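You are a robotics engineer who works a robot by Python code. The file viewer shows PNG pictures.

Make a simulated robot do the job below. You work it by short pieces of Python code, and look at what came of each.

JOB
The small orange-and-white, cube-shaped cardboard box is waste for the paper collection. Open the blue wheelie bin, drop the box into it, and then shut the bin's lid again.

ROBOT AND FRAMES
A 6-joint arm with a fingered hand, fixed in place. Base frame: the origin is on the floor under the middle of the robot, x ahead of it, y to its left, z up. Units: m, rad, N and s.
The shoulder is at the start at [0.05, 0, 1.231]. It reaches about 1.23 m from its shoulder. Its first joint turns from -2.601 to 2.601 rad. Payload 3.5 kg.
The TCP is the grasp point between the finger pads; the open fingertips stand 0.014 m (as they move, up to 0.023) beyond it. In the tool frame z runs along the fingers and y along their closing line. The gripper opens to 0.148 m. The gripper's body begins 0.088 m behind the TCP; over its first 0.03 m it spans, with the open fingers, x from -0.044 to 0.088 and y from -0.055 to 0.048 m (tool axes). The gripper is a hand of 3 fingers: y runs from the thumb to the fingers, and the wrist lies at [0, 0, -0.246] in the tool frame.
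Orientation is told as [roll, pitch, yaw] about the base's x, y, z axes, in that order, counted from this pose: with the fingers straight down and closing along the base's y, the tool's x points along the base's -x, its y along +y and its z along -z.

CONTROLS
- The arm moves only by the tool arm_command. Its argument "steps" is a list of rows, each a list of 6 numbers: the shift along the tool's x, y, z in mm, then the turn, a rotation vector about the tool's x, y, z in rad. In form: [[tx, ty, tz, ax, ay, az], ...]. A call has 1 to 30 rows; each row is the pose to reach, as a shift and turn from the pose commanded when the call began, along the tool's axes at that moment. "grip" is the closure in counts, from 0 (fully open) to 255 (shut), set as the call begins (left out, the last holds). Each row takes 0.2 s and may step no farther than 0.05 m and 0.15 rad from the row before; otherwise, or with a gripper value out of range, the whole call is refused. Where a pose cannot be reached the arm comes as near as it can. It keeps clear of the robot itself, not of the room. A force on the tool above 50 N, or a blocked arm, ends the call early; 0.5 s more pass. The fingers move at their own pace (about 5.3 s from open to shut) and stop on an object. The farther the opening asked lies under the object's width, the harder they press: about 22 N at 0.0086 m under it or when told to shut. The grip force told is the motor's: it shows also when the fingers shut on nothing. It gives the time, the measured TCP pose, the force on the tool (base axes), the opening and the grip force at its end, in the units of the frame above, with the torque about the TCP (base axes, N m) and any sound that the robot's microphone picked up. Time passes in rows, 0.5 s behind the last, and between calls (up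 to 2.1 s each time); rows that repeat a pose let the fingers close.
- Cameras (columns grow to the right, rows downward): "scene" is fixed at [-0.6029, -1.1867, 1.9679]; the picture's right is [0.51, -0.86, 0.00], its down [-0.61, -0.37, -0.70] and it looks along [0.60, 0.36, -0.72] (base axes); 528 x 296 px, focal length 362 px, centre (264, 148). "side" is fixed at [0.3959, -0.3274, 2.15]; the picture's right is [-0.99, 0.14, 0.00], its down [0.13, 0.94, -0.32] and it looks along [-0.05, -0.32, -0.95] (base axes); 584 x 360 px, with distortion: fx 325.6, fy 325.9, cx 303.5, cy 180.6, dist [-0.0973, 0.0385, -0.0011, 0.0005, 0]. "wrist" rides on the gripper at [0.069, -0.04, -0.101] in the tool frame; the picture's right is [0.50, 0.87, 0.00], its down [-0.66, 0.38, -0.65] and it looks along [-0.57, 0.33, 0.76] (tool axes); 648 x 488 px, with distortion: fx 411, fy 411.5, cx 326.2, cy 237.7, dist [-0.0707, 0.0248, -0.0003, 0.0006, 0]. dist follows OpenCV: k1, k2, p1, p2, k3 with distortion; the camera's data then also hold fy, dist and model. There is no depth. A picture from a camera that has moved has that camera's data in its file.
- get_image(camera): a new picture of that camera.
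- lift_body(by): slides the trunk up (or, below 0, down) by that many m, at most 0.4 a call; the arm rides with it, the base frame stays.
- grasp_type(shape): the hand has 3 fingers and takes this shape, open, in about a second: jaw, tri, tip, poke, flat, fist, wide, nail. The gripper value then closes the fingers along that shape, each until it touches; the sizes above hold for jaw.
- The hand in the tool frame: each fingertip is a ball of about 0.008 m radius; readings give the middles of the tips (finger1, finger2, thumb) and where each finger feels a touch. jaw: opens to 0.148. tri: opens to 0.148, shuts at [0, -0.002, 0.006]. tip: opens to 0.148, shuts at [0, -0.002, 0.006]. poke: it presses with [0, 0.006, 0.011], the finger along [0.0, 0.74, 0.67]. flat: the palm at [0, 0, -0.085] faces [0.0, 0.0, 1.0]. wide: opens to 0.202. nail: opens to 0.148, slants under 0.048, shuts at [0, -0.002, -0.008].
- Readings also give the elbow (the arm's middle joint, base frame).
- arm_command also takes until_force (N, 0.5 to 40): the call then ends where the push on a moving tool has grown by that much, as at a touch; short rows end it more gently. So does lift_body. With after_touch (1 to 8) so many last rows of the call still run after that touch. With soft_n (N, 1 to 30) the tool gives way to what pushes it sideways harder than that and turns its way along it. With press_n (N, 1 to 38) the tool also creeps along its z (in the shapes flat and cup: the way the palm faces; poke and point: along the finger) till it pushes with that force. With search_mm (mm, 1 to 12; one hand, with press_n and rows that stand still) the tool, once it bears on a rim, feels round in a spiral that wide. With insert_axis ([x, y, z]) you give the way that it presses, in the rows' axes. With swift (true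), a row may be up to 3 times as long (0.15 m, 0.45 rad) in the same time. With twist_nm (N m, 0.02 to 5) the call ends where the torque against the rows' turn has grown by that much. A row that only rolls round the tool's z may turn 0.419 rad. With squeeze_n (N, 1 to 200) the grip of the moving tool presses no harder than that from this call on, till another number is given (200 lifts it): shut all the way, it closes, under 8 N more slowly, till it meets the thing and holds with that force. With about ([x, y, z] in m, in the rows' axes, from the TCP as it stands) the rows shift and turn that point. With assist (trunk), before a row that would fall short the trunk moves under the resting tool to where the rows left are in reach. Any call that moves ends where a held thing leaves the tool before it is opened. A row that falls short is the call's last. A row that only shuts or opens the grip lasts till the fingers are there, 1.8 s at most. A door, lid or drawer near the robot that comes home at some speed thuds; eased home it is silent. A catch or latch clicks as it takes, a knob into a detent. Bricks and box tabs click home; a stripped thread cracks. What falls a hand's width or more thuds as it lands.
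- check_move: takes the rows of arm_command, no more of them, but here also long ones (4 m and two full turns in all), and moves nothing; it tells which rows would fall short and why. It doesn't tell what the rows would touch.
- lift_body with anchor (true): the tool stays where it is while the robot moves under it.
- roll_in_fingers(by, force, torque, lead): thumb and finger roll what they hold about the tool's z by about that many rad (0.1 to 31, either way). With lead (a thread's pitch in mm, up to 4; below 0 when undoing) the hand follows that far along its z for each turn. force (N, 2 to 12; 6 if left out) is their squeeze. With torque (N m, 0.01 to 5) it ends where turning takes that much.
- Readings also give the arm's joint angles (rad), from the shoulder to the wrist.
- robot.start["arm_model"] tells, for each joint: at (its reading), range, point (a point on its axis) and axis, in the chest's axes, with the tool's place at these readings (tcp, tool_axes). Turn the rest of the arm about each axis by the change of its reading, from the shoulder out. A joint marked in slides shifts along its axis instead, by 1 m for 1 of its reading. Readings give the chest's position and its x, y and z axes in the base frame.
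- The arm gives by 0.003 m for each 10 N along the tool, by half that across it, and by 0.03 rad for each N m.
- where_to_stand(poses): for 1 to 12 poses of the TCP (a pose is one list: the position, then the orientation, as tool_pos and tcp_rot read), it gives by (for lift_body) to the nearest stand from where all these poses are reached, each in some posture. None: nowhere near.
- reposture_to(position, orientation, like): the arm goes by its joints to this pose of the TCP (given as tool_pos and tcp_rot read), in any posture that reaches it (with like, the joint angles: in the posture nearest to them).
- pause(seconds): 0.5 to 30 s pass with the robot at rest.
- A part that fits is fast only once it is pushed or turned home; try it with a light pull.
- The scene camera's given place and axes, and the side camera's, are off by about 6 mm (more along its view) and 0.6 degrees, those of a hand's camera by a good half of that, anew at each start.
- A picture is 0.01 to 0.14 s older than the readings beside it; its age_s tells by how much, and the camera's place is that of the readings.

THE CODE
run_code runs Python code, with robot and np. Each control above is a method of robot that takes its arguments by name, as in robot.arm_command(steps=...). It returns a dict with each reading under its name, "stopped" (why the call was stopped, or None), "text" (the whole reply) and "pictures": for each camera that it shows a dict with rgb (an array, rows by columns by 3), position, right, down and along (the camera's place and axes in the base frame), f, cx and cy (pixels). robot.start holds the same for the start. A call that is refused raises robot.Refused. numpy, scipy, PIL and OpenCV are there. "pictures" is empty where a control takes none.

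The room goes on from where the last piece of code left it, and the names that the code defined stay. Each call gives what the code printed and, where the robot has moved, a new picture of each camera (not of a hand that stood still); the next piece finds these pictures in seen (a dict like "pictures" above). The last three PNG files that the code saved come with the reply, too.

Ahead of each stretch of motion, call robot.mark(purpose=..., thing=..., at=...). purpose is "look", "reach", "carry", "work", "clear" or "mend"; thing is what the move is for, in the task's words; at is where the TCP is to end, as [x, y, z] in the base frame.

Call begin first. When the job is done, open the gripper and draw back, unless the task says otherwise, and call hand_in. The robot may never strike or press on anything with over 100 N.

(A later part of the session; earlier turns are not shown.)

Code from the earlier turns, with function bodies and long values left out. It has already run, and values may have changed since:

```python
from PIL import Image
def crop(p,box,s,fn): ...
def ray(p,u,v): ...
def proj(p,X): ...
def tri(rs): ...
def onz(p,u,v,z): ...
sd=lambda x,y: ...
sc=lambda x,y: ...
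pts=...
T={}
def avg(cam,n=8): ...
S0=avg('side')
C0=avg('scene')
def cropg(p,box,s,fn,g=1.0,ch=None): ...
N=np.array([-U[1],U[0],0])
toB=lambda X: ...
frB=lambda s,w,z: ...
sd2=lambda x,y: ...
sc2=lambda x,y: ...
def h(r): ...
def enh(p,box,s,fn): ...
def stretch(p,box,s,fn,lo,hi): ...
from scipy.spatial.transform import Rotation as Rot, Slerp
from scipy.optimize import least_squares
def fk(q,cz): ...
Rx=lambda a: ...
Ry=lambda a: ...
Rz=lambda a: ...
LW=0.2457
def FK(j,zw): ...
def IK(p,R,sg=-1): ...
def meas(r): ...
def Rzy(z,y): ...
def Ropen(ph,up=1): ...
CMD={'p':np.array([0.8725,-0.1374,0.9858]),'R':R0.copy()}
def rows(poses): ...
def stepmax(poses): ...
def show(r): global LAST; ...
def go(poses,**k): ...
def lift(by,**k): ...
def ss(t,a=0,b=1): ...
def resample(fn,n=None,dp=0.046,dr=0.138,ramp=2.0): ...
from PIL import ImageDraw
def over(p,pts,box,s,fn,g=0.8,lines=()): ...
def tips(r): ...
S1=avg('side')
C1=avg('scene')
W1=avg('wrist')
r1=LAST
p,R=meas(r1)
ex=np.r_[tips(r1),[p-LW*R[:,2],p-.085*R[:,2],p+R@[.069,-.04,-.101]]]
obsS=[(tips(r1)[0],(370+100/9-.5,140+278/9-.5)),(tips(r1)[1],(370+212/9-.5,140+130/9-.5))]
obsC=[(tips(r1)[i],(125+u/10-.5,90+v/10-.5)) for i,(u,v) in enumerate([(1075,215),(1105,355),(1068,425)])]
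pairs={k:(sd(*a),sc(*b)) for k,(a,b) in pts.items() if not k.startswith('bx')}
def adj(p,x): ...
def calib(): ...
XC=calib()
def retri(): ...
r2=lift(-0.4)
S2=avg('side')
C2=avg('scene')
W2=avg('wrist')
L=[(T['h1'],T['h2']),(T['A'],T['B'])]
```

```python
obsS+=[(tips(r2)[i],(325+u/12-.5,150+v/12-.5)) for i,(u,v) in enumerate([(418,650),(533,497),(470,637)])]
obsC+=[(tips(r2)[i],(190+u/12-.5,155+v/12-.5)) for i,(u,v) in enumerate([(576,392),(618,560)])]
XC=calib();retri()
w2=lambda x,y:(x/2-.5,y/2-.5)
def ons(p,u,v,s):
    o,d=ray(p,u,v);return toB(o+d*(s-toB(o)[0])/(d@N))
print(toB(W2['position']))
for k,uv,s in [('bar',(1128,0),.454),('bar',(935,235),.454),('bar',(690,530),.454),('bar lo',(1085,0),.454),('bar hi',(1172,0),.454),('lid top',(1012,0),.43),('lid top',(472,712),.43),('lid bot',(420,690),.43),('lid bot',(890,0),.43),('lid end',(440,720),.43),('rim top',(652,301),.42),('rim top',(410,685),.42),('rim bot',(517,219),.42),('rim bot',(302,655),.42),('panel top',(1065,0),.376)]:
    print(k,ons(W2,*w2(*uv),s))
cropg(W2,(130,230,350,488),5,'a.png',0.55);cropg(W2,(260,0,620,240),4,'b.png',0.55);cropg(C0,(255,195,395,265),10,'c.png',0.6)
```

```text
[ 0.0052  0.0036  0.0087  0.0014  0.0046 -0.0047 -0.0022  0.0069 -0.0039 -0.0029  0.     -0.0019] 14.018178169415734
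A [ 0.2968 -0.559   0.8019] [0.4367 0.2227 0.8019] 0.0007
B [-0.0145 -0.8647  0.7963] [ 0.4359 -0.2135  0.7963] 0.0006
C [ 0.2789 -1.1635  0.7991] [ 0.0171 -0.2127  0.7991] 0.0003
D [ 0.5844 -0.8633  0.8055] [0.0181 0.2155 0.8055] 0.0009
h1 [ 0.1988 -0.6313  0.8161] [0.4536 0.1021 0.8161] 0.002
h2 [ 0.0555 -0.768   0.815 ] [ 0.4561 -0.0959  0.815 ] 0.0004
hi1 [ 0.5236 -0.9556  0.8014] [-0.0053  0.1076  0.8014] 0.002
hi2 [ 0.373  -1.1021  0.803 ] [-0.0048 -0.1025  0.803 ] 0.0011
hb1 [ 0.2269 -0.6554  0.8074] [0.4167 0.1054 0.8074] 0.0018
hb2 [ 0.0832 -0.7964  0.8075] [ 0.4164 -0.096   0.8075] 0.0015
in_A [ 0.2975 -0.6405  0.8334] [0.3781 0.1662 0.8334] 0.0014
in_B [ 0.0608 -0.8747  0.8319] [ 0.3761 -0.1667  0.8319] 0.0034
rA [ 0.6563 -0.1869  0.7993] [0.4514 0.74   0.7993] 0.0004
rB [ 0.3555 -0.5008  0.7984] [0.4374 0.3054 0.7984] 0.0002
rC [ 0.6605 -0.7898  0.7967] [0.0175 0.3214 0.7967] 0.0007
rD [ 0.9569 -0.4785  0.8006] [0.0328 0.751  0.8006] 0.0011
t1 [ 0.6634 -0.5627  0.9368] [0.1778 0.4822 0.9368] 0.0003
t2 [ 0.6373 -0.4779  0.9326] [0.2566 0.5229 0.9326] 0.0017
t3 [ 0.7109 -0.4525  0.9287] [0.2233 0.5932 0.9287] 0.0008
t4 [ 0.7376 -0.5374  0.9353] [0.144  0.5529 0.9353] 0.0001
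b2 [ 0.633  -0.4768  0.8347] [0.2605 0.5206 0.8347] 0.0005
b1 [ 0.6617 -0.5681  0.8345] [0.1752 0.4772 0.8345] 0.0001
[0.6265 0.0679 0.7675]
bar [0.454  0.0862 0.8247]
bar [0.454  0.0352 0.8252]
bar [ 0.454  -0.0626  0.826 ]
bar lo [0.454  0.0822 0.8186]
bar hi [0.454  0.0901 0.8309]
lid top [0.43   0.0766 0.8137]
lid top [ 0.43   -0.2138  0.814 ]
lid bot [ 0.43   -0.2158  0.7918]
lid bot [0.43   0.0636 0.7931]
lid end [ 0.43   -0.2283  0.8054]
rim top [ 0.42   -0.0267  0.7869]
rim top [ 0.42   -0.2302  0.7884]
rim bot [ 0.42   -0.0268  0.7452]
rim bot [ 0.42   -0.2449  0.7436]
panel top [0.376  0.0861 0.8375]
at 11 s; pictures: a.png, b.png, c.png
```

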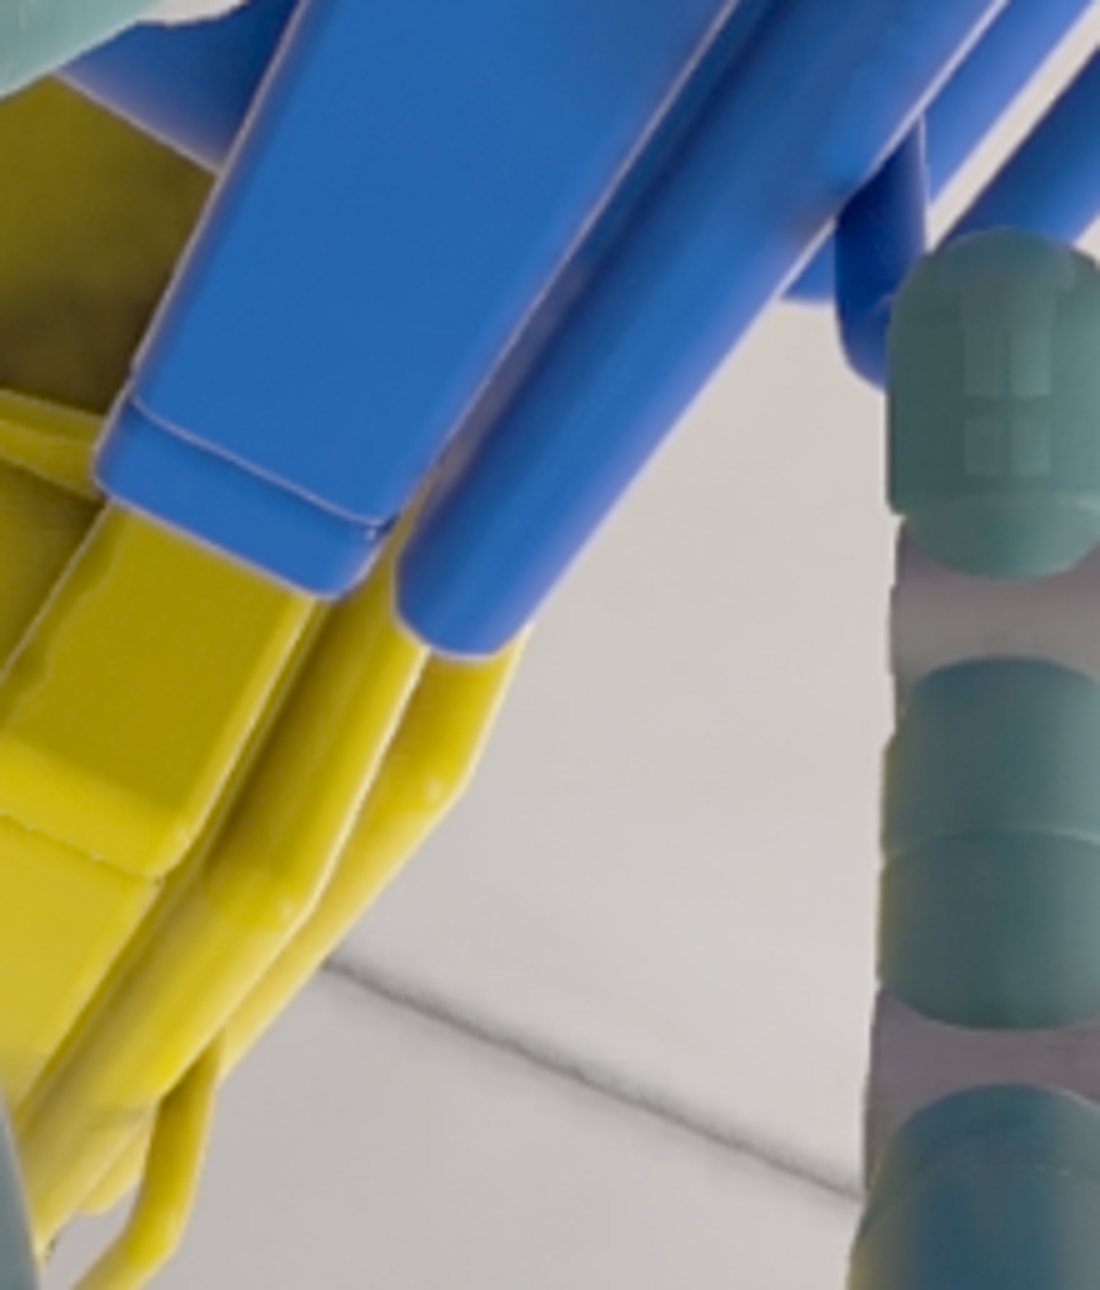

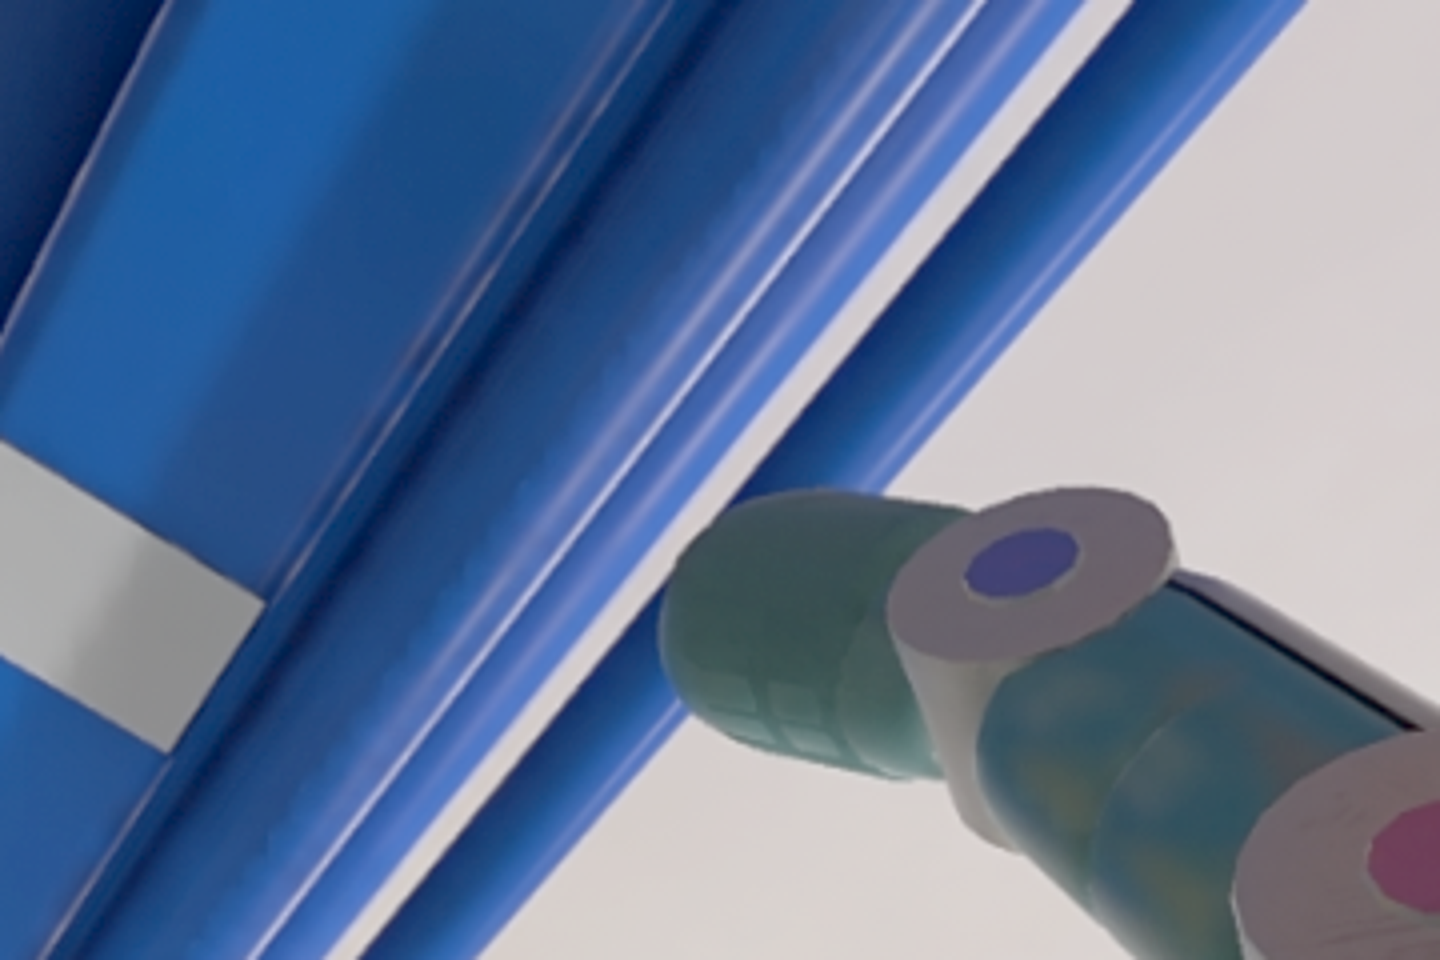

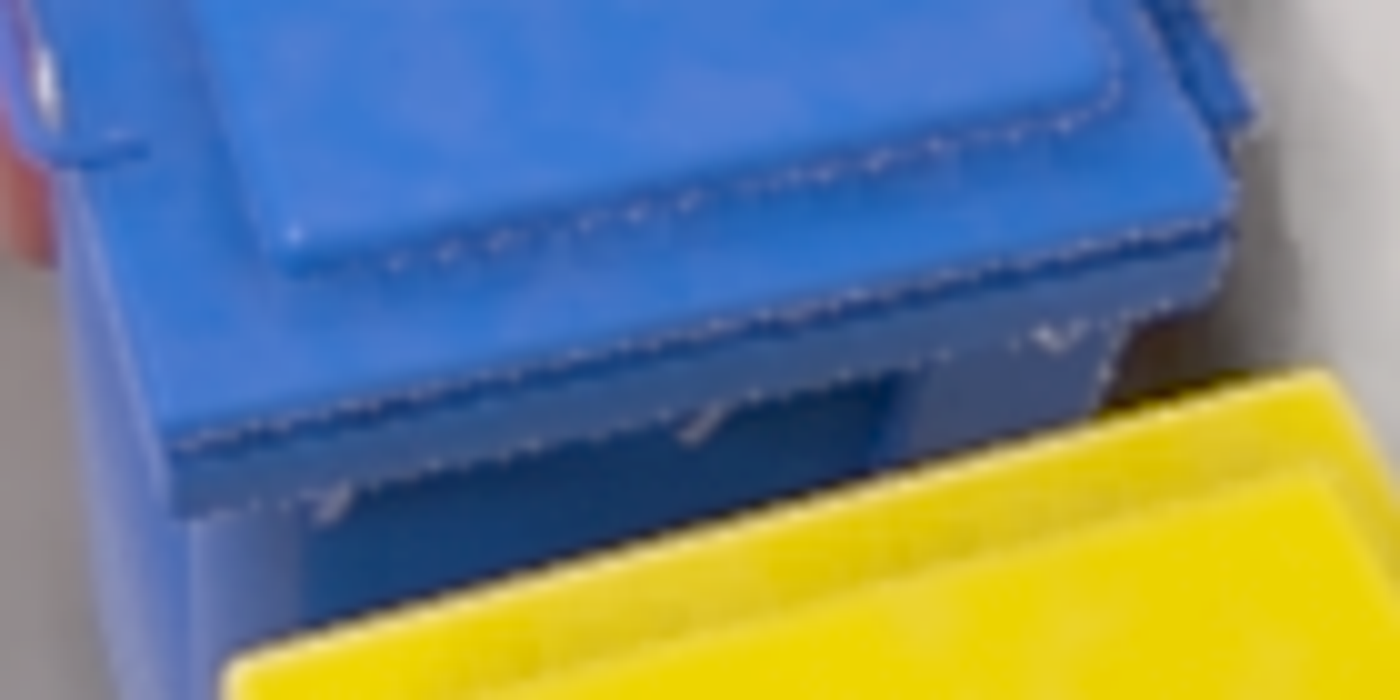

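```python
SH,ZH=-0.005,0.795
def toL(X,th):
    b=toB(X);s=b[...,0]-SH;z=b[...,2]-ZH;return np.stack([s*np.cos(th)+z*np.sin(th),b[...,1],-s*np.sin(th)+z*np.cos(th)],-1)
def frL(rho,w,h,th): return frB(SH+rho*np.cos(th)-h*np.sin(th),w,ZH+rho*np.sin(th)+h*np.cos(th))
def sdbox(P,lo,hi,rr=0):
    lo=np.array(lo)+rr;hi=np.array(hi)-rr;q=np.abs(P-(lo+hi)/2)-(hi-lo)/2;return np.linalg.norm(np.maximum(q,0),axis=-1)+np.minimum(q.max(-1),0)-rr
def d_slab(X,th): return sdbox(toL(X,th),[.02,-.213,-.007],[.442,.219,.015],.006)
def d_panel(X,th): return sdbox(toL(X,th),[.04,-.172,.0],[.385,.174,.04],.006)
def d_bar(X,th): return sdbox(toL(X,th),[.453,-.1,.020],[.465,.106,.032],.006)
def d_bin(X): 
    b=toB(X);return np.maximum(sdbox(b,[.015,-.213,0],[.437,.219,.785]),-sdbox(b,[.045,-.183,.1],[.407,.189,2]))
def d_red(X): b=toB(X);return np.minimum(np.minimum(sdbox(b,[-.02,.305,0],[.45,.75,.812]),sdbox(b,[.04,.35,0],[.39,.7,.837])),sdbox(b,[.4,.41,.8],[.475,.63,.83]))
def d_wall(X): return toB(X)[...,0]+.05
def hand(r):
    k1=np.interp(r,[.008,.04,.082],[.043,.056,.062]);k2=np.interp(r,[.008,.04,.082],[.026,.052,.078])
    pl=np.array([[.028,-.082],[k1,-.042],[k2,-.011],[r,.006]]);pl=np.concatenate([np.linspace(a,b,5) for a,b in zip(pl,pl[1:])]);rad=np.r_[[.011]*10,np.linspace(.01,.0085,5)]
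    o={}
    for k,d in (('f1',[.866,.5]),('f2',[-.866,.5]),('th',[0,-1])): o[k]=(np.c_[pl[:,:1]*np.array(d),pl[:,1]],rad)
    o['body']=(np.array([[0,0,-.125],[0,0,-.16],[0,0,-.2],[0,0,-.246],[.075,-.043,-.108]]+[[.04*np.cos(a),.04*np.sin(a),-.095] for a in np.arange(0,6.28,.5)]),np.r_[.04,.033,.04,.053,.02,[.01]*13])
    return o
def clear(p,R,r,th):
    Hh={k:(p+P@R.T,rad) for k,(P,rad) in hand(r).items()};w=p-LW*R[:,2];sh=np.array([.05,0,w[2]]);Hh['beam']=(np.linspace(w,sh,30),np.full(30,.05))
    m=lambda f,ks:int(round(1000*min((f(Hh[k][0])-Hh[k][1]).min() for k in ks)));al=list(Hh)
    lid=lambda X:np.minimum(d_slab(X,th),d_panel(X,th))
    return dict(f1=m(lid,['f1']),f2=m(lid,['f2']),th=m(lid,['th']),body=m(lid,['body','beam']),bar=m(lambda X:d_bar(X,th),al),bin=m(d_bin,al),red=m(d_red,al),wall=m(d_wall,al))
FT=np.array([0,.0203,.006]);TT=np.array([0,-.04,.0064])
from scipy.optimize import brentq
def pose_pt(X,off,zw):
    ph=brentq(lambda ph:(Ropen(ph)@(off+[0,0,LW]))[2]+zw-X[2],-60,75);R=Ropen(ph);return X-R@off,R,ph
zw=0.8314+.055
for d in np.arange(6,32,2):
    th=np.radians(d);p,R,ph=pose_pt(frL(.456,0,np.interp(d,[6,16],[.005,.011]),th),FT,zw);print(d,round(ph,1),toB(p),toL(p+R@TT,th),clear(p,R,.04,th))
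```

```text
6 -13.4 [ 0.4585 -0.      0.8293] [ 0.4634 -0.     -0.0548] {'f1': 6, 'f2': 6, 'th': 46, 'body': 104, 'bar': 2, 'bin': 17, 'red': 241, 'wall': 490}
8 -9.6 [0.455  0.     0.8456] [ 0.4572  0.     -0.0541] {'f1': 6, 'f2': 6, 'th': 43, 'body': 105, 'bar': 2, 'bin': 19, 'red': 239, 'wall': 487}
10 -5.7 [ 0.4508 -0.      0.8619] [ 0.4511 -0.     -0.0527] {'f1': 5, 'f2': 5, 'th': 40, 'body': 104, 'bar': 2, 'bin': 28, 'red': 237, 'wall': 484}
12 -1.9 [ 0.4459 -0.      0.8781] [ 0.4451  0.     -0.0507] {'f1': 5, 'f2': 5, 'th': 36, 'body': 103, 'bar': 2, 'bin': 36, 'red': 234, 'wall': 481}
14 1.9 [0.4404 0.     0.8943] [ 0.4391  0.     -0.0481] {'f1': 5, 'f2': 5, 'th': 33, 'body': 101, 'bar': 1, 'bin': 47, 'red': 232, 'wall': 475}
16 5.6 [0.4343 0.     0.9105] [ 0.4334  0.     -0.0449] {'f1': 5, 'f2': 5, 'th': 30, 'body': 99, 'bar': 1, 'bin': 61, 'red': 230, 'wall': 466}
18 9.1 [0.428  0.     0.9254] [ 0.4281  0.     -0.0425] {'f1': 5, 'f2': 5, 'th': 27, 'body': 97, 'bar': 1, 'bin': 71, 'red': 229, 'wall': 457}
20 12.6 [0.4211 0.     0.9402] [ 0.4231  0.     -0.0396] {'f1': 5, 'f2': 5, 'th': 24, 'body': 95, 'bar': 1, 'bin': 81, 'red': 228, 'wall': 448}
22 16.2 [ 0.4138 -0.      0.9549] [ 0.4184 -0.     -0.0362] {'f1': 5, 'f2': 5, 'th': 21, 'body': 93, 'bar': 1, 'bin': 93, 'red': 227, 'wall': 438}
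24 19.7 [ 0.4059 -0.      0.9694] [ 0.414  -0.     -0.0323] {'f1': 5, 'f2': 5, 'th': 17, 'body': 91, 'bar': 1, 'bin': 101, 'red': 227, 'wall': 428}
26 23.3 [0.3975 0.     0.9838] [ 0.41   0.    -0.028] {'f1': 5, 'f2': 5, 'th': 13, 'body': 89, 'bar': 1, 'bin': 104, 'red': 229, 'wall': 418}
28 27.0 [0.3886 0.     0.998 ] [ 0.4064  0.     -0.0233] {'f1': 5, 'f2': 5, 'th': 8, 'body': 87, 'bar': 1, 'bin': 109, 'red': 231, 'wall': 407}
30 30.7 [0.3792 0.     1.012 ] [ 0.4032 -0.     -0.0181] {'f1': 5, 'f2': 5, 'th': 3, 'body': 84, 'bar': 1, 'bin': 115, 'red': 234, 'wall': 395}
at 11 s; pictures: none, as the robot has not moved
```

```python
zw=IK(CMD['p'],CMD['R'])[1];X0=CMD['p']+CMD['R']@FT;b0=toB(X0);print(zw,b0)
fn=lambda t:pose_pt(frB(b0[0]+(.449-b0[0])*t,0,b0[2]+(.792-b0[2])*ss(t,0,.6)),FT,zw)[:2]
poses=resample(fn,n=7);print(stepmax(poses))
r3=go(poses,until_force=4)
S3=adj(avg('side'),XC[:6]);C3=adj(avg('scene'),XC[6:]);W3=avg('wrist')
over(S3,tips(r3),(325,150,415,240),12,'a.png');over(W3,tips(r3),(0,0,648,488),2,'c.png',g=.65,lines=[(frB(.454,-.1,.821),frB(.454,.1,.821)),(frB(.437,-.213,.785),frB(.437,.1,.785))])
```

```text
0.8311999999999999 [ 0.5106 -0.      0.8075]
(np.float64(0.012781157959172677), 0.02772626962193054)
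time_s: 14.1
tool_pos: [0.1216, -0.6978, 0.7743]
tcp_rot: [1.335, 0.004, -2.365]
wrist_force: [-0.9, 0.3, 0.6]
torque: [-0.05, 0.0, -0.02]
opening: 0.0645
grip_force: 0.1
shape: jaw
fingertips: [[0.0346, 0.0204, 0.0055], [-0.0336, 0.0203, 0.006], [-0.0008, -0.0399, 0.0064]]
touch: [-, [-0.0319, 0.0233, 0.0142], -]
joint angles: [1.752, 0.0, 0.044, 0.052, 1.286, -0.979, -1.405]
elbow: [-0.0308, -0.4279, 0.8321]
joints allow a turn about the tool's z of: [4.363, -1.571]
trunk travel left (down, up): [-0.347, 0.623]
chest position: [-0.0006, 0.0, 0.8316]
chest axes: [[1.0, 0.0, 0.0001], [0.0, 1.0, 0.0], [-0.0001, 0.0, 1.0]]
stopped in row 7: the force on the tool changed by as much as was asked; the commanded pose now lies on the row's line, as far along as the tool got
B tcp [0.46   0.0004 0.7743] err [0. 0. 0.] [0. 0. 0.]
B tips [[ 0.45    0.035   0.793 ]
 [ 0.4494 -0.0332  0.7925]
 [ 0.4631 -0.0002  0.734 ]]
at 14 s; pictures: scene, wrist, side, a.png, c.png
```

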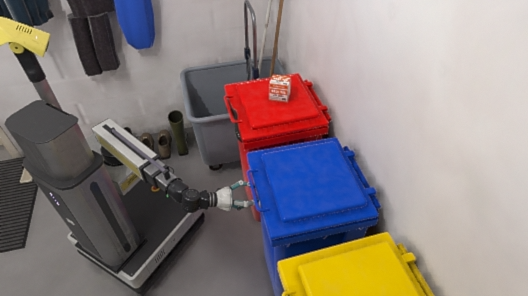

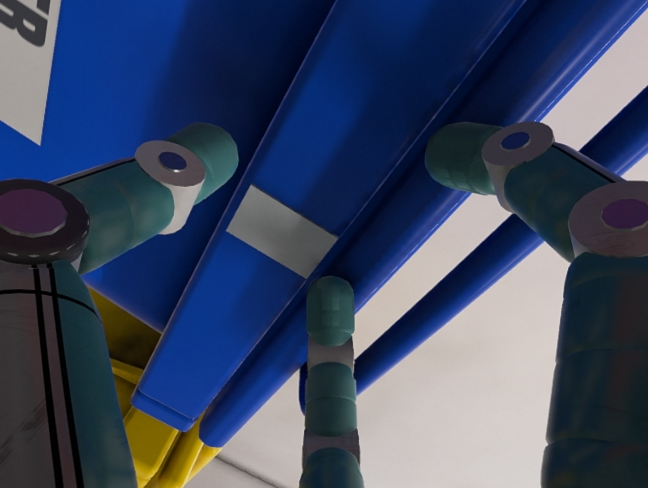

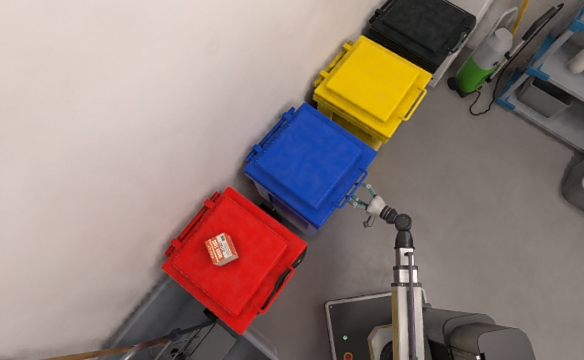

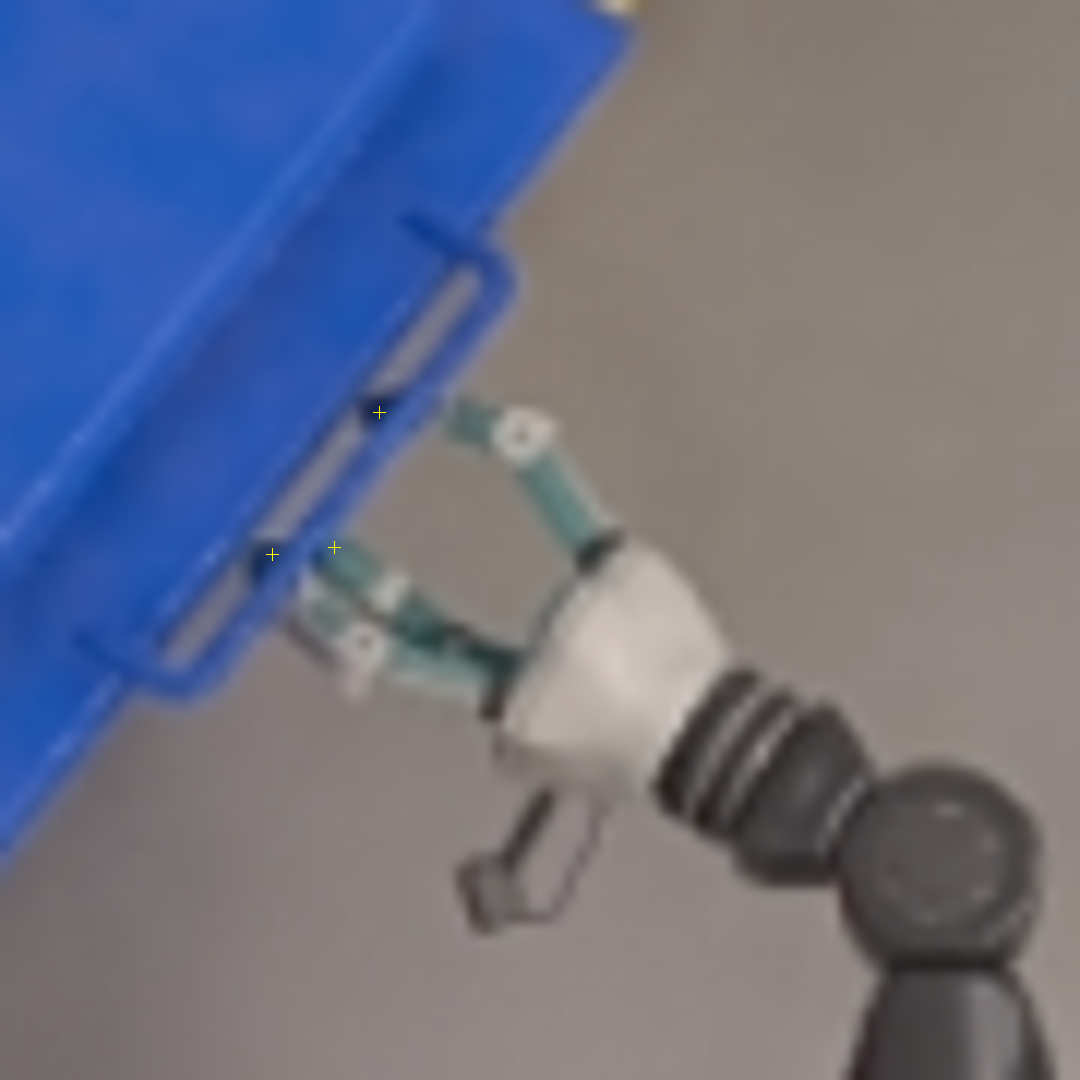

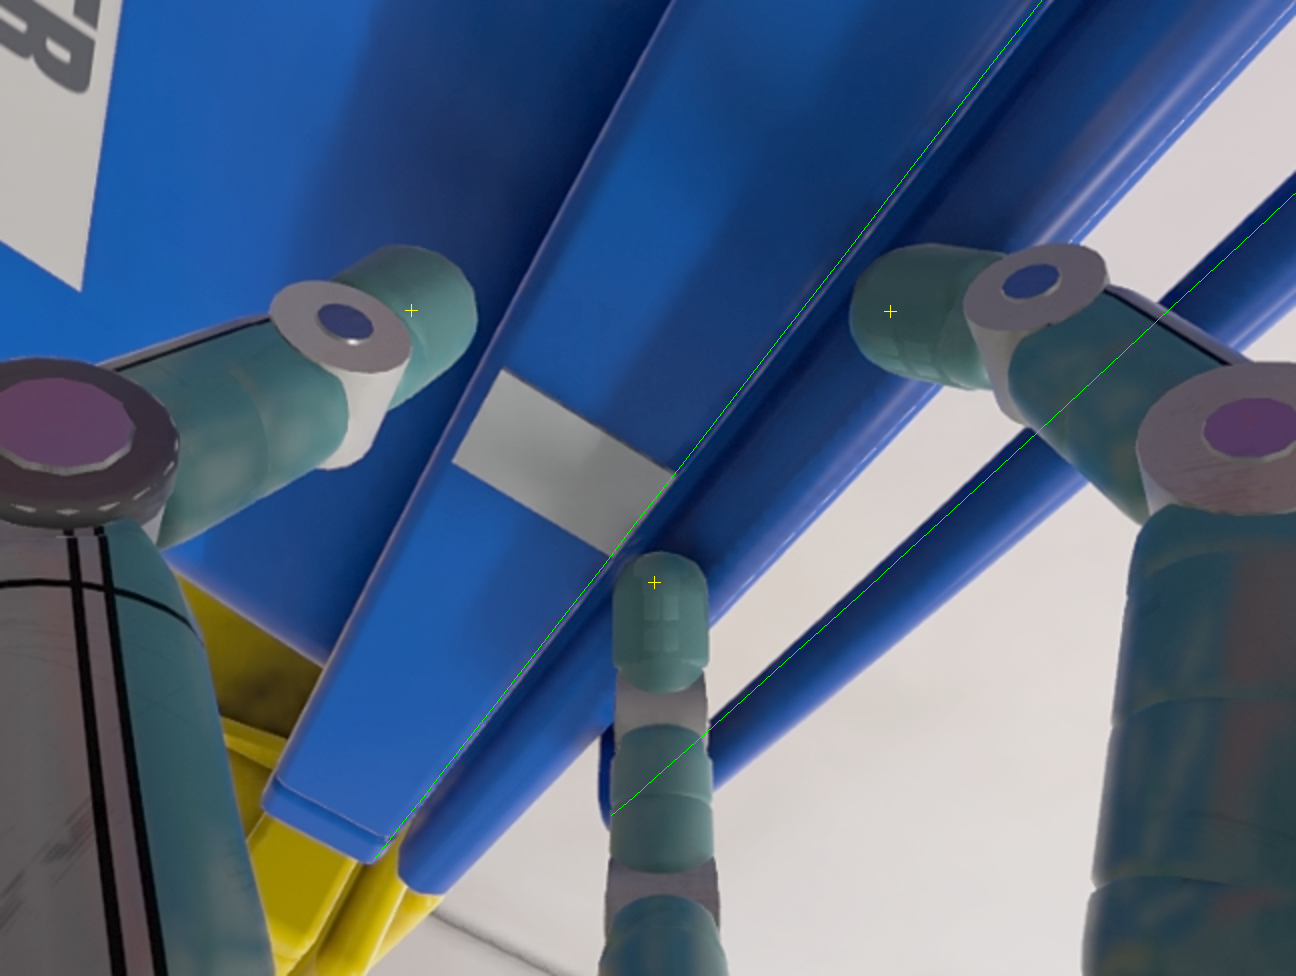

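```python
def sz(p,uv):
    o,d=ray(p,*uv);o=toB(o);d=np.array([d@N,0,d[2]]);o[1]=0;return o,d/np.linalg.norm(d)
print('bar',tri([sz(W2,w2(690,530)),sz(W3,w2(900,612))]))
robot.mark(purpose='work',thing="open the blue wheelie bin's lid",at=list(map(float,frB(.03,0,1.06))))
r4=lift(0.06,until_force=20)
def look():
    global S,C,W; S=adj(avg('side',5),XC[:6]);C=adj(avg('scene',5),XC[6:]);W=avg('wrist',3);return S,C,W
S4,C4,W4=look()
def lidlines(d):
    th=np.radians(d);c=[frL(r,w,.004,th) for r,w in ((.02,-.213),(.444,-.213),(.444,.219),(.02,.219))]
    return [(c[i],c[i-1]) for i in range(4)]+[(frL(.461,-.1,.028,th),frL(.461,.105,.028,th))]
over(C,tips(r4),(200,110,400,260),6,'a.png',lines=lidlines(6.5));over(W,tips(r4),(0,0,648,488),2,'c.png',g=.6,lines=lidlines(6.5))
```

```text
bar (array([0.4639, 0.    , 0.8227]), np.float64(3.469446951953614e-17))
time_s: 18.7
tool_pos: [0.1197, -0.6965, 0.8341]
tcp_rot: [1.337, 0.006, -2.365]
wrist_force: [-2.3, 0.8, -3.4]
torque: [0.05, -0.05, -0.02]
opening: 0.0645
grip_force: 0.1
shape: jaw
fingertips: [[0.0346, 0.0204, 0.0055], [-0.0346, 0.0204, 0.006], [-0.0008, -0.0399, 0.0064]]
touch: [[0.0411, 0.0308, -0.001], [-0.0417, 0.0321, -0.0001], -]
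joint angles: [1.752, 0.0, 0.044, 0.051, 1.288, -0.979, -1.405]
elbow: [-0.0283, -0.4292, 0.8947]
trunk travel left (down, up): [-0.407, 0.563]
chest position: [-0.0004, 0.0003, 0.8916]
chest axes: [[1.0, -0.0001, 0.0001], [0.0001, 1.0, 0.0002], [-0.0001, -0.0002, 1.0]]
B tcp [ 0.4623 -0.      0.8341] err [-0.0019  0.0013 -0.0002] [-0.     -0.0028 -0.    ]
B tips [[ 0.4523  0.0345  0.8529]
 [ 0.4516 -0.0347  0.8523]
 [ 0.4653 -0.0006  0.7938]]
at 19 s; pictures: scene, wrist, side, a.png, c.png
```

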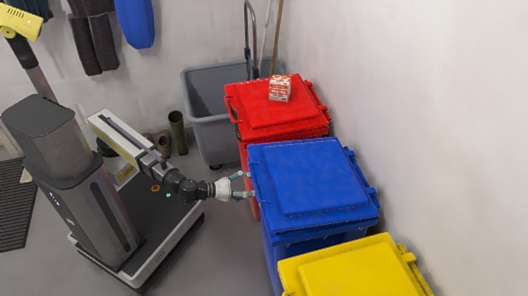

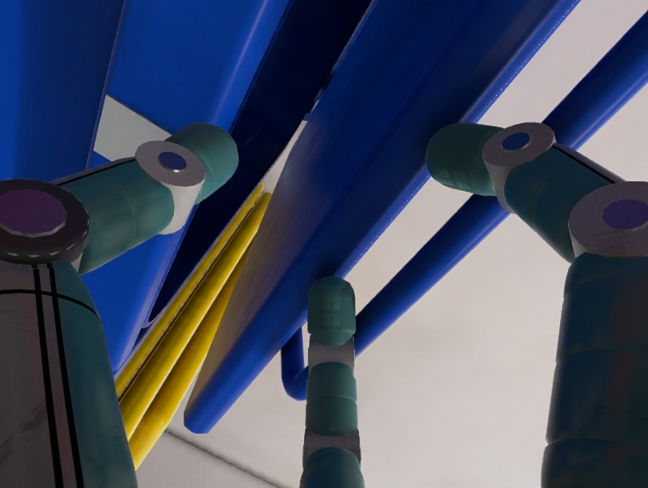

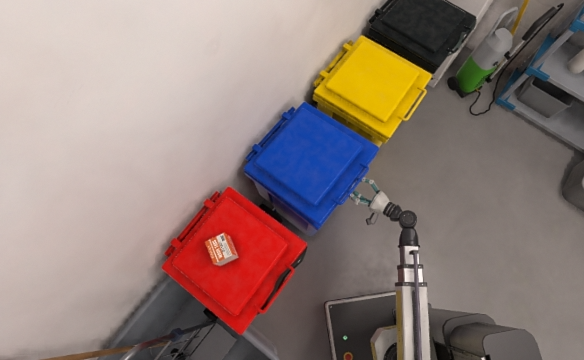

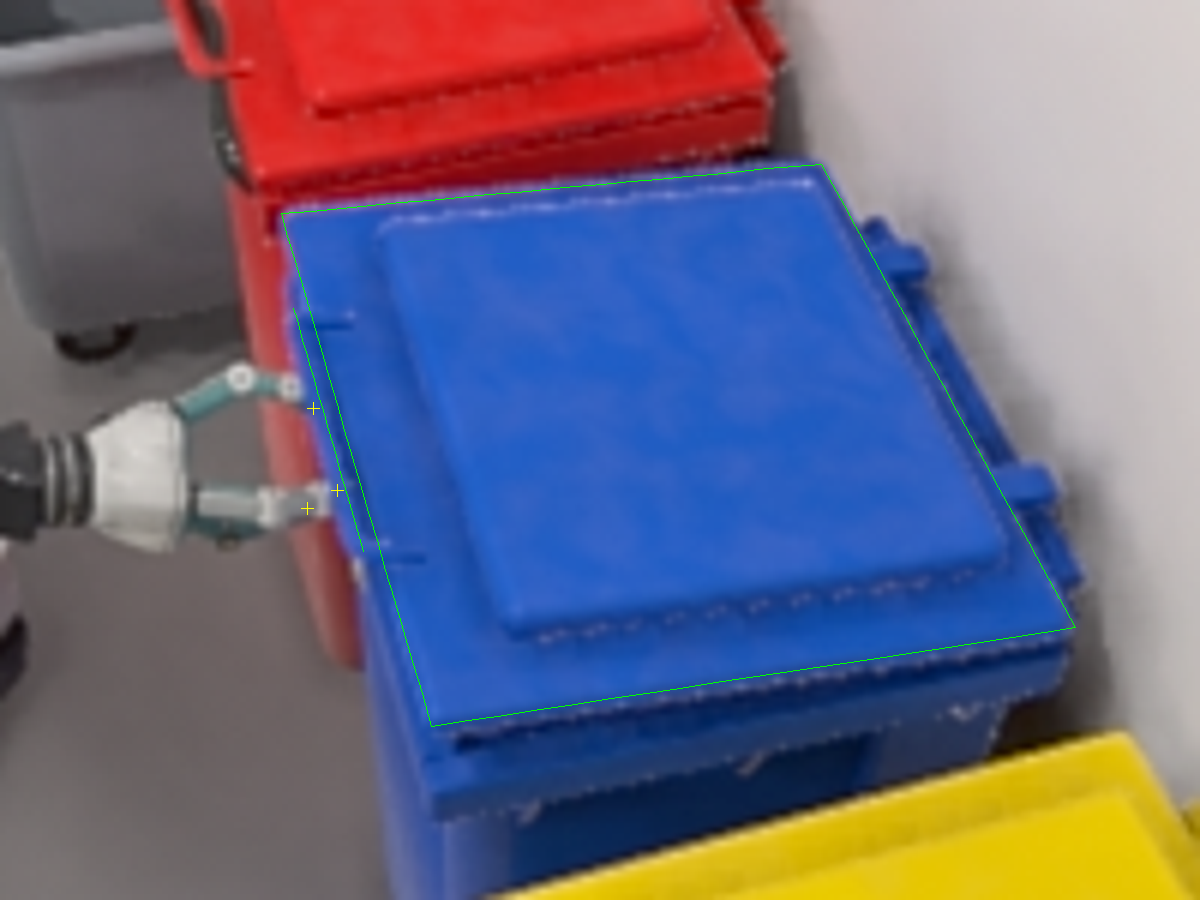

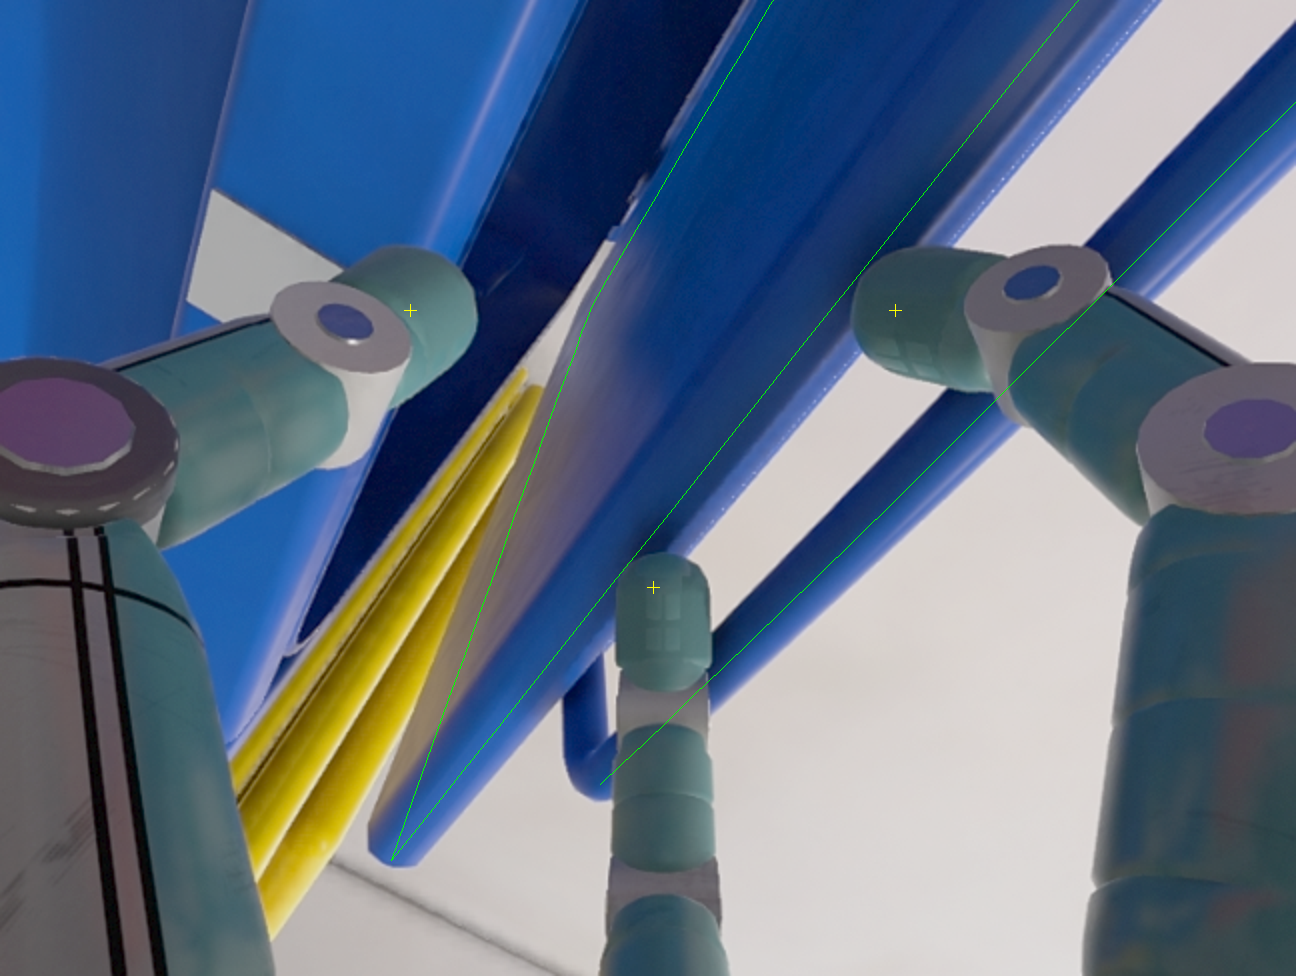

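```python
def d_slab(X,th): return sdbox(toL(X,th),[.02,-.213,-.007],[.446,.219,.015],.006)
def d_bar(X,th): return sdbox(toL(X,th),[.456,-.1,.022],[.468,.106,.034],.006)
zw=IK(CMD['p'],CMD['R'])[1];print(zw,toL(CMD['p']+CMD['R']@FT,np.radians(6)))
def lidangle(p,R,r=.04):
    Hh=hand(r);P=np.concatenate([p+Hh[k][0]@R.T for k in('f1','f2','th')]);rad=np.concatenate([Hh[k][1] for k in('f1','f2','th')])
    for d in np.arange(110,-1,-.1):
        th=np.radians(d)
        if (np.minimum(d_slab(P,th),d_bar(P,th))-rad).min()<0: return d
    return 0
Xs=CMD['p']+CMD['R']@FT;b=toB(Xs);a0=np.arctan2(b[2]-ZH,b[0]-SH);print(np.degrees(a0),np.hypot(b[2]-ZH,b[0]-SH))
from scipy.interpolate import PchipInterpolator as PC
rhoF=PC([0,33,40,46,55,65,72,85],[.459,.459,.459,.432,.372,.322,.300,.283])
def openpose(a):
    return pose_pt(frL(float(rhoF(np.degrees(a))),0,0,a),FT,zw)
a1=np.radians(70)
poses=resample(lambda t:openpose(a0+(a1-a0)*t)[:2],n=30,dr=.2);print(stepmax(poses))
for p,R in poses:
    d=lidangle(p,R);print(round(d,1),toB(p),round(np.degrees(np.arcsin(R[2,2]))),IK(p,R)[0][1:3],clear(p,R,.04,np.radians(d)))
print(robot.check_move(steps=rows(poses))['text'])
```

```text
0.8916993239017436 [0.458  0.0004 0.0098]
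7.227921129533423 0.458098359583746
(np.float64(0.018720615940440534), 0.07908878396801648)
6.5 [0.4599 0.     0.839 ] -12 [0.5353 1.308 ] {'f1': 4, 'f2': 4, 'th': 40, 'body': 104, 'bar': -1, 'bin': 21, 'red': 242, 'wall': 491}
8.2 [ 0.4567 -0.      0.8526] -9 [0.5357 1.376 ] {'f1': 4, 'f2': 4, 'th': 37, 'body': 104, 'bar': -1, 'bin': 25, 'red': 240, 'wall': 489}
10.5 [0.4517 0.     0.8707] -5 [0.5373 1.4657] {'f1': 5, 'f2': 5, 'th': 34, 'body': 102, 'bar': 0, 'bin': 35, 'red': 237, 'wall': 486}
12.7 [ 0.446  -0.      0.8885] -1 [0.5402 1.5547] {'f1': 5, 'f2': 5, 'th': 31, 'body': 100, 'bar': 0, 'bin': 45, 'red': 235, 'wall': 481}
15.0 [ 0.4395 -0.      0.9061] 3 [0.5442 1.6436] {'f1': 5, 'f2': 5, 'th': 28, 'body': 98, 'bar': 0, 'bin': 58, 'red': 233, 'wall': 473}
17.2 [0.4324 0.     0.9234] 7 [0.5495 1.7328] {'f1': 5, 'f2': 5, 'th': 25, 'body': 96, 'bar': 0, 'bin': 71, 'red': 231, 'wall': 463}
19.5 [0.4246 0.     0.9404] 11 [0.556  1.8226] {'f1': 5, 'f2': 5, 'th': 22, 'body': 93, 'bar': 0, 'bin': 83, 'red': 230, 'wall': 452}
21.7 [0.4162 0.     0.9571] 15 [0.5637 1.9131] {'f1': 5, 'f2': 5, 'th': 18, 'body': 91, 'bar': -1, 'bin': 96, 'red': 229, 'wall': 441}
24.0 [0.4072 0.     0.9735] 19 [0.5728 2.0044] {'f1': 5, 'f2': 5, 'th': 14, 'body': 88, 'bar': 0, 'bin': 106, 'red': 229, 'wall': 430}
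26.2 [0.3976 0.     0.9896] 23 [0.5832 2.0962] {'f1': 5, 'f2': 5, 'th': 9, 'body': 85, 'bar': 0, 'bin': 109, 'red': 231, 'wall': 418}
28.4 [0.3875 0.     1.0054] 28 [0.595  2.1884] {'f1': 5, 'f2': 5, 'th': 4, 'body': 83, 'bar': -1, 'bin': 115, 'red': 233, 'wall': 405}
30.9 [0.3768 0.     1.0208] 32 [0.6083 2.2806] {'f1': 4, 'f2': 4, 'th': 0, 'body': 82, 'bar': 2, 'bin': 123, 'red': 237, 'wall': 392}
33.9 [0.3657 0.     1.0358] 36 [0.6233 2.3722] {'f1': 4, 'f2': 4, 'th': 0, 'body': 85, 'bar': 8, 'bin': 113, 'red': 242, 'wall': 379}
37.0 [ 0.3541 -0.      1.0505] 40 [0.64   2.4629] {'f1': 4, 'f2': 4, 'th': 0, 'body': 90, 'bar': 15, 'bin': 96, 'red': 246, 'wall': 365}
40.2 [ 0.342  -0.      1.0648] 45 [0.6586 2.5523] {'f1': 6, 'f2': 6, 'th': 0, 'body': 96, 'bar': 24, 'bin': 80, 'red': 234, 'wall': 351}
43.3 [0.3287 0.     1.0777] 49 [0.6791 2.6344] {'f1': 10, 'f2': 10, 'th': 0, 'body': 99, 'bar': 32, 'bin': 66, 'red': 221, 'wall': 336}
46.0 [0.3113 0.     1.0843] 52 [0.6988 2.6815] {'f1': 9, 'f2': 9, 'th': 0, 'body': 99, 'bar': 39, 'bin': 57, 'red': 209, 'wall': 316}
48.4 [0.2928 0.     1.0873] 53 [0.7163 2.7074] {'f1': 11, 'f2': 11, 'th': -1, 'body': 97, 'bar': 46, 'bin': 54, 'red': 200, 'wall': 297}
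51.0 [0.2743 0.     1.0898] 54 [0.7338 2.7298] {'f1': 15, 'f2': 15, 'th': 0, 'body': 96, 'bar': 55, 'bin': 53, 'red': 190, 'wall': 278}
53.3 [ 0.2556 -0.      1.0901] 54 [0.7493 2.7389] {'f1': 17, 'f2': 17, 'th': -1, 'body': 95, 'bar': 63, 'bin': 53, 'red': 183, 'wall': 259}
55.6 [0.2369 0.     1.0884] 53 [0.7626 2.7365] {'f1': 19, 'f2': 19, 'th': 0, 'body': 94, 'bar': 74, 'bin': 53, 'red': 177, 'wall': 241}
57.9 [ 0.2184 -0.      1.0856] 52 [0.7748 2.7281] {'f1': 21, 'f2': 21, 'th': 0, 'body': 94, 'bar': 85, 'bin': 53, 'red': 171, 'wall': 223}
60.3 [0.1999 0.     1.0827] 51 [0.7871 2.7193] {'f1': 22, 'f2': 22, 'th': 0, 'body': 93, 'bar': 96, 'bin': 53, 'red': 166, 'wall': 205}
63.0 [0.1814 0.     1.0801] 50 [0.7999 2.7126] {'f1': 23, 'f2': 23, 'th': 0, 'body': 92, 'bar': 108, 'bin': 53, 'red': 161, 'wall': 188}
65.7 [0.1629 0.     1.0768] 49 [0.8122 2.7025] {'f1': 24, 'f2': 24, 'th': -1, 'body': 90, 'bar': 119, 'bin': 53, 'red': 156, 'wall': 170}
68.7 [ 0.1446 -0.      1.0731] 48 [0.8242 2.6905] {'f1': 26, 'f2': 26, 'th': 0, 'body': 89, 'bar': 131, 'bin': 53, 'red': 151, 'wall': 153}
71.9 [0.1262 0.     1.0694] 46 [0.8364 2.6789] {'f1': 28, 'f2': 28, 'th': 0, 'body': 87, 'bar': 143, 'bin': 57, 'red': 146, 'wall': 135}
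75.4 [ 0.1078 -0.      1.066 ] 45 [0.8491 2.6688] {'f1': 30, 'f2': 30, 'th': 0, 'body': 85, 'bar': 154, 'bin': 57, 'red': 142, 'wall': 117}
78.1 [0.094  0.     1.0634] 44 [0.8587 2.6612] {'f1': 32, 'f2': 32, 'th': 0, 'body': 83, 'bar': 161, 'bin': 57, 'red': 139, 'wall': 103}
79.1 [0.0894 0.     1.0626] 44 [0.8621 2.6593] {'f1': 33, 'f2': 33, 'th': 0, 'body': 82, 'bar': 164, 'bin': 57, 'red': 138, 'wall': 99}
every row is in reach
fingertips at the last pose, as now bent (base frame): [[0.397, -0.932, 1.081], [0.348, -0.98, 1.082], [0.402, -0.985, 1.038]]
at 19 s; pictures: scene, wrist, side
```

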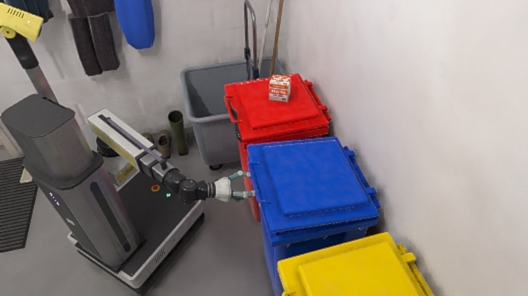

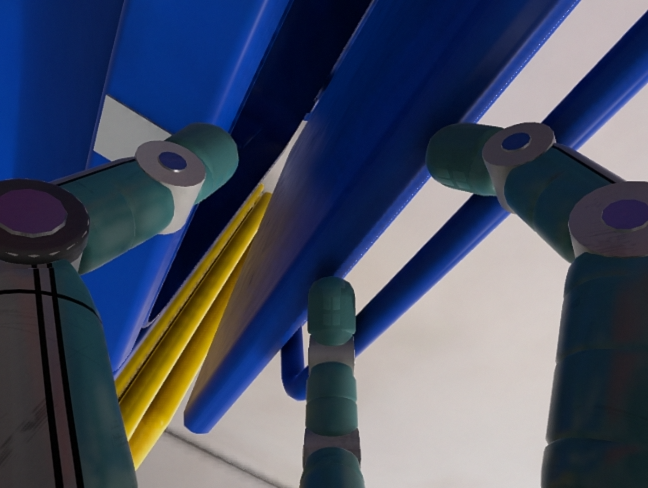

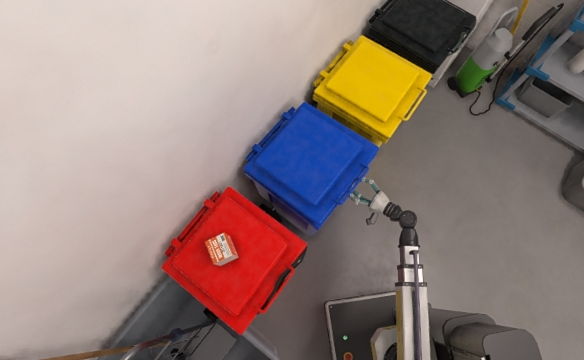

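```python
r5=go(poses)
S5,C5,W5=look()
over(C,tips(r5),(200,30,440,260),5,'a.png',lines=lidlines(79));over(S,tips(r5),(210,30,420,260),5,'b.png',lines=lidlines(79))
```

```text
time_s: 25.1
tool_pos: [0.3786, -0.9612, 1.0633]
tcp_rot: [2.342, -0.005, -2.371]
wrist_force: [-2.7, 2.7, 0.6]
torque: [0.07, 0.04, 0.03]
opening: 0.0628
grip_force: 0.1
shape: jaw
fingertips: [[0.0347, 0.0205, 0.006], [-0.0346, 0.0204, 0.006], [-0.0001, -0.0385, 0.0047]]
touch: [-, -, [-0.0007, -0.0411, 0.0149]]
joint angles: [1.33, 0.0, 0.206, 0.213, 2.66, -0.906, -2.445]
elbow: [0.231, -0.7376, 0.8949]
joints allow a turn about the tool's z of: [5.411, -0.524]
trunk travel left (down, up): [-0.407, 0.563]
chest position: [-0.0005, 0.0007, 0.8921]
chest axes: [[1.0, 0.0, 0.0003], [0.0, 1.0, -0.0003], [-0.0003, 0.0003, 1.0]]
B tcp [ 0.092  -0.      1.0633] err [-0.0018  0.0019  0.0007] [-0.0048  0.0023 -0.0037]
B tips [[ 0.1019  0.0348  1.082 ]
 [ 0.1021 -0.0345  1.0823]
 [ 0.0618 -0.0003  1.039 ]]
at 25 s; pictures: scene, wrist, side, a.png, b.png
```

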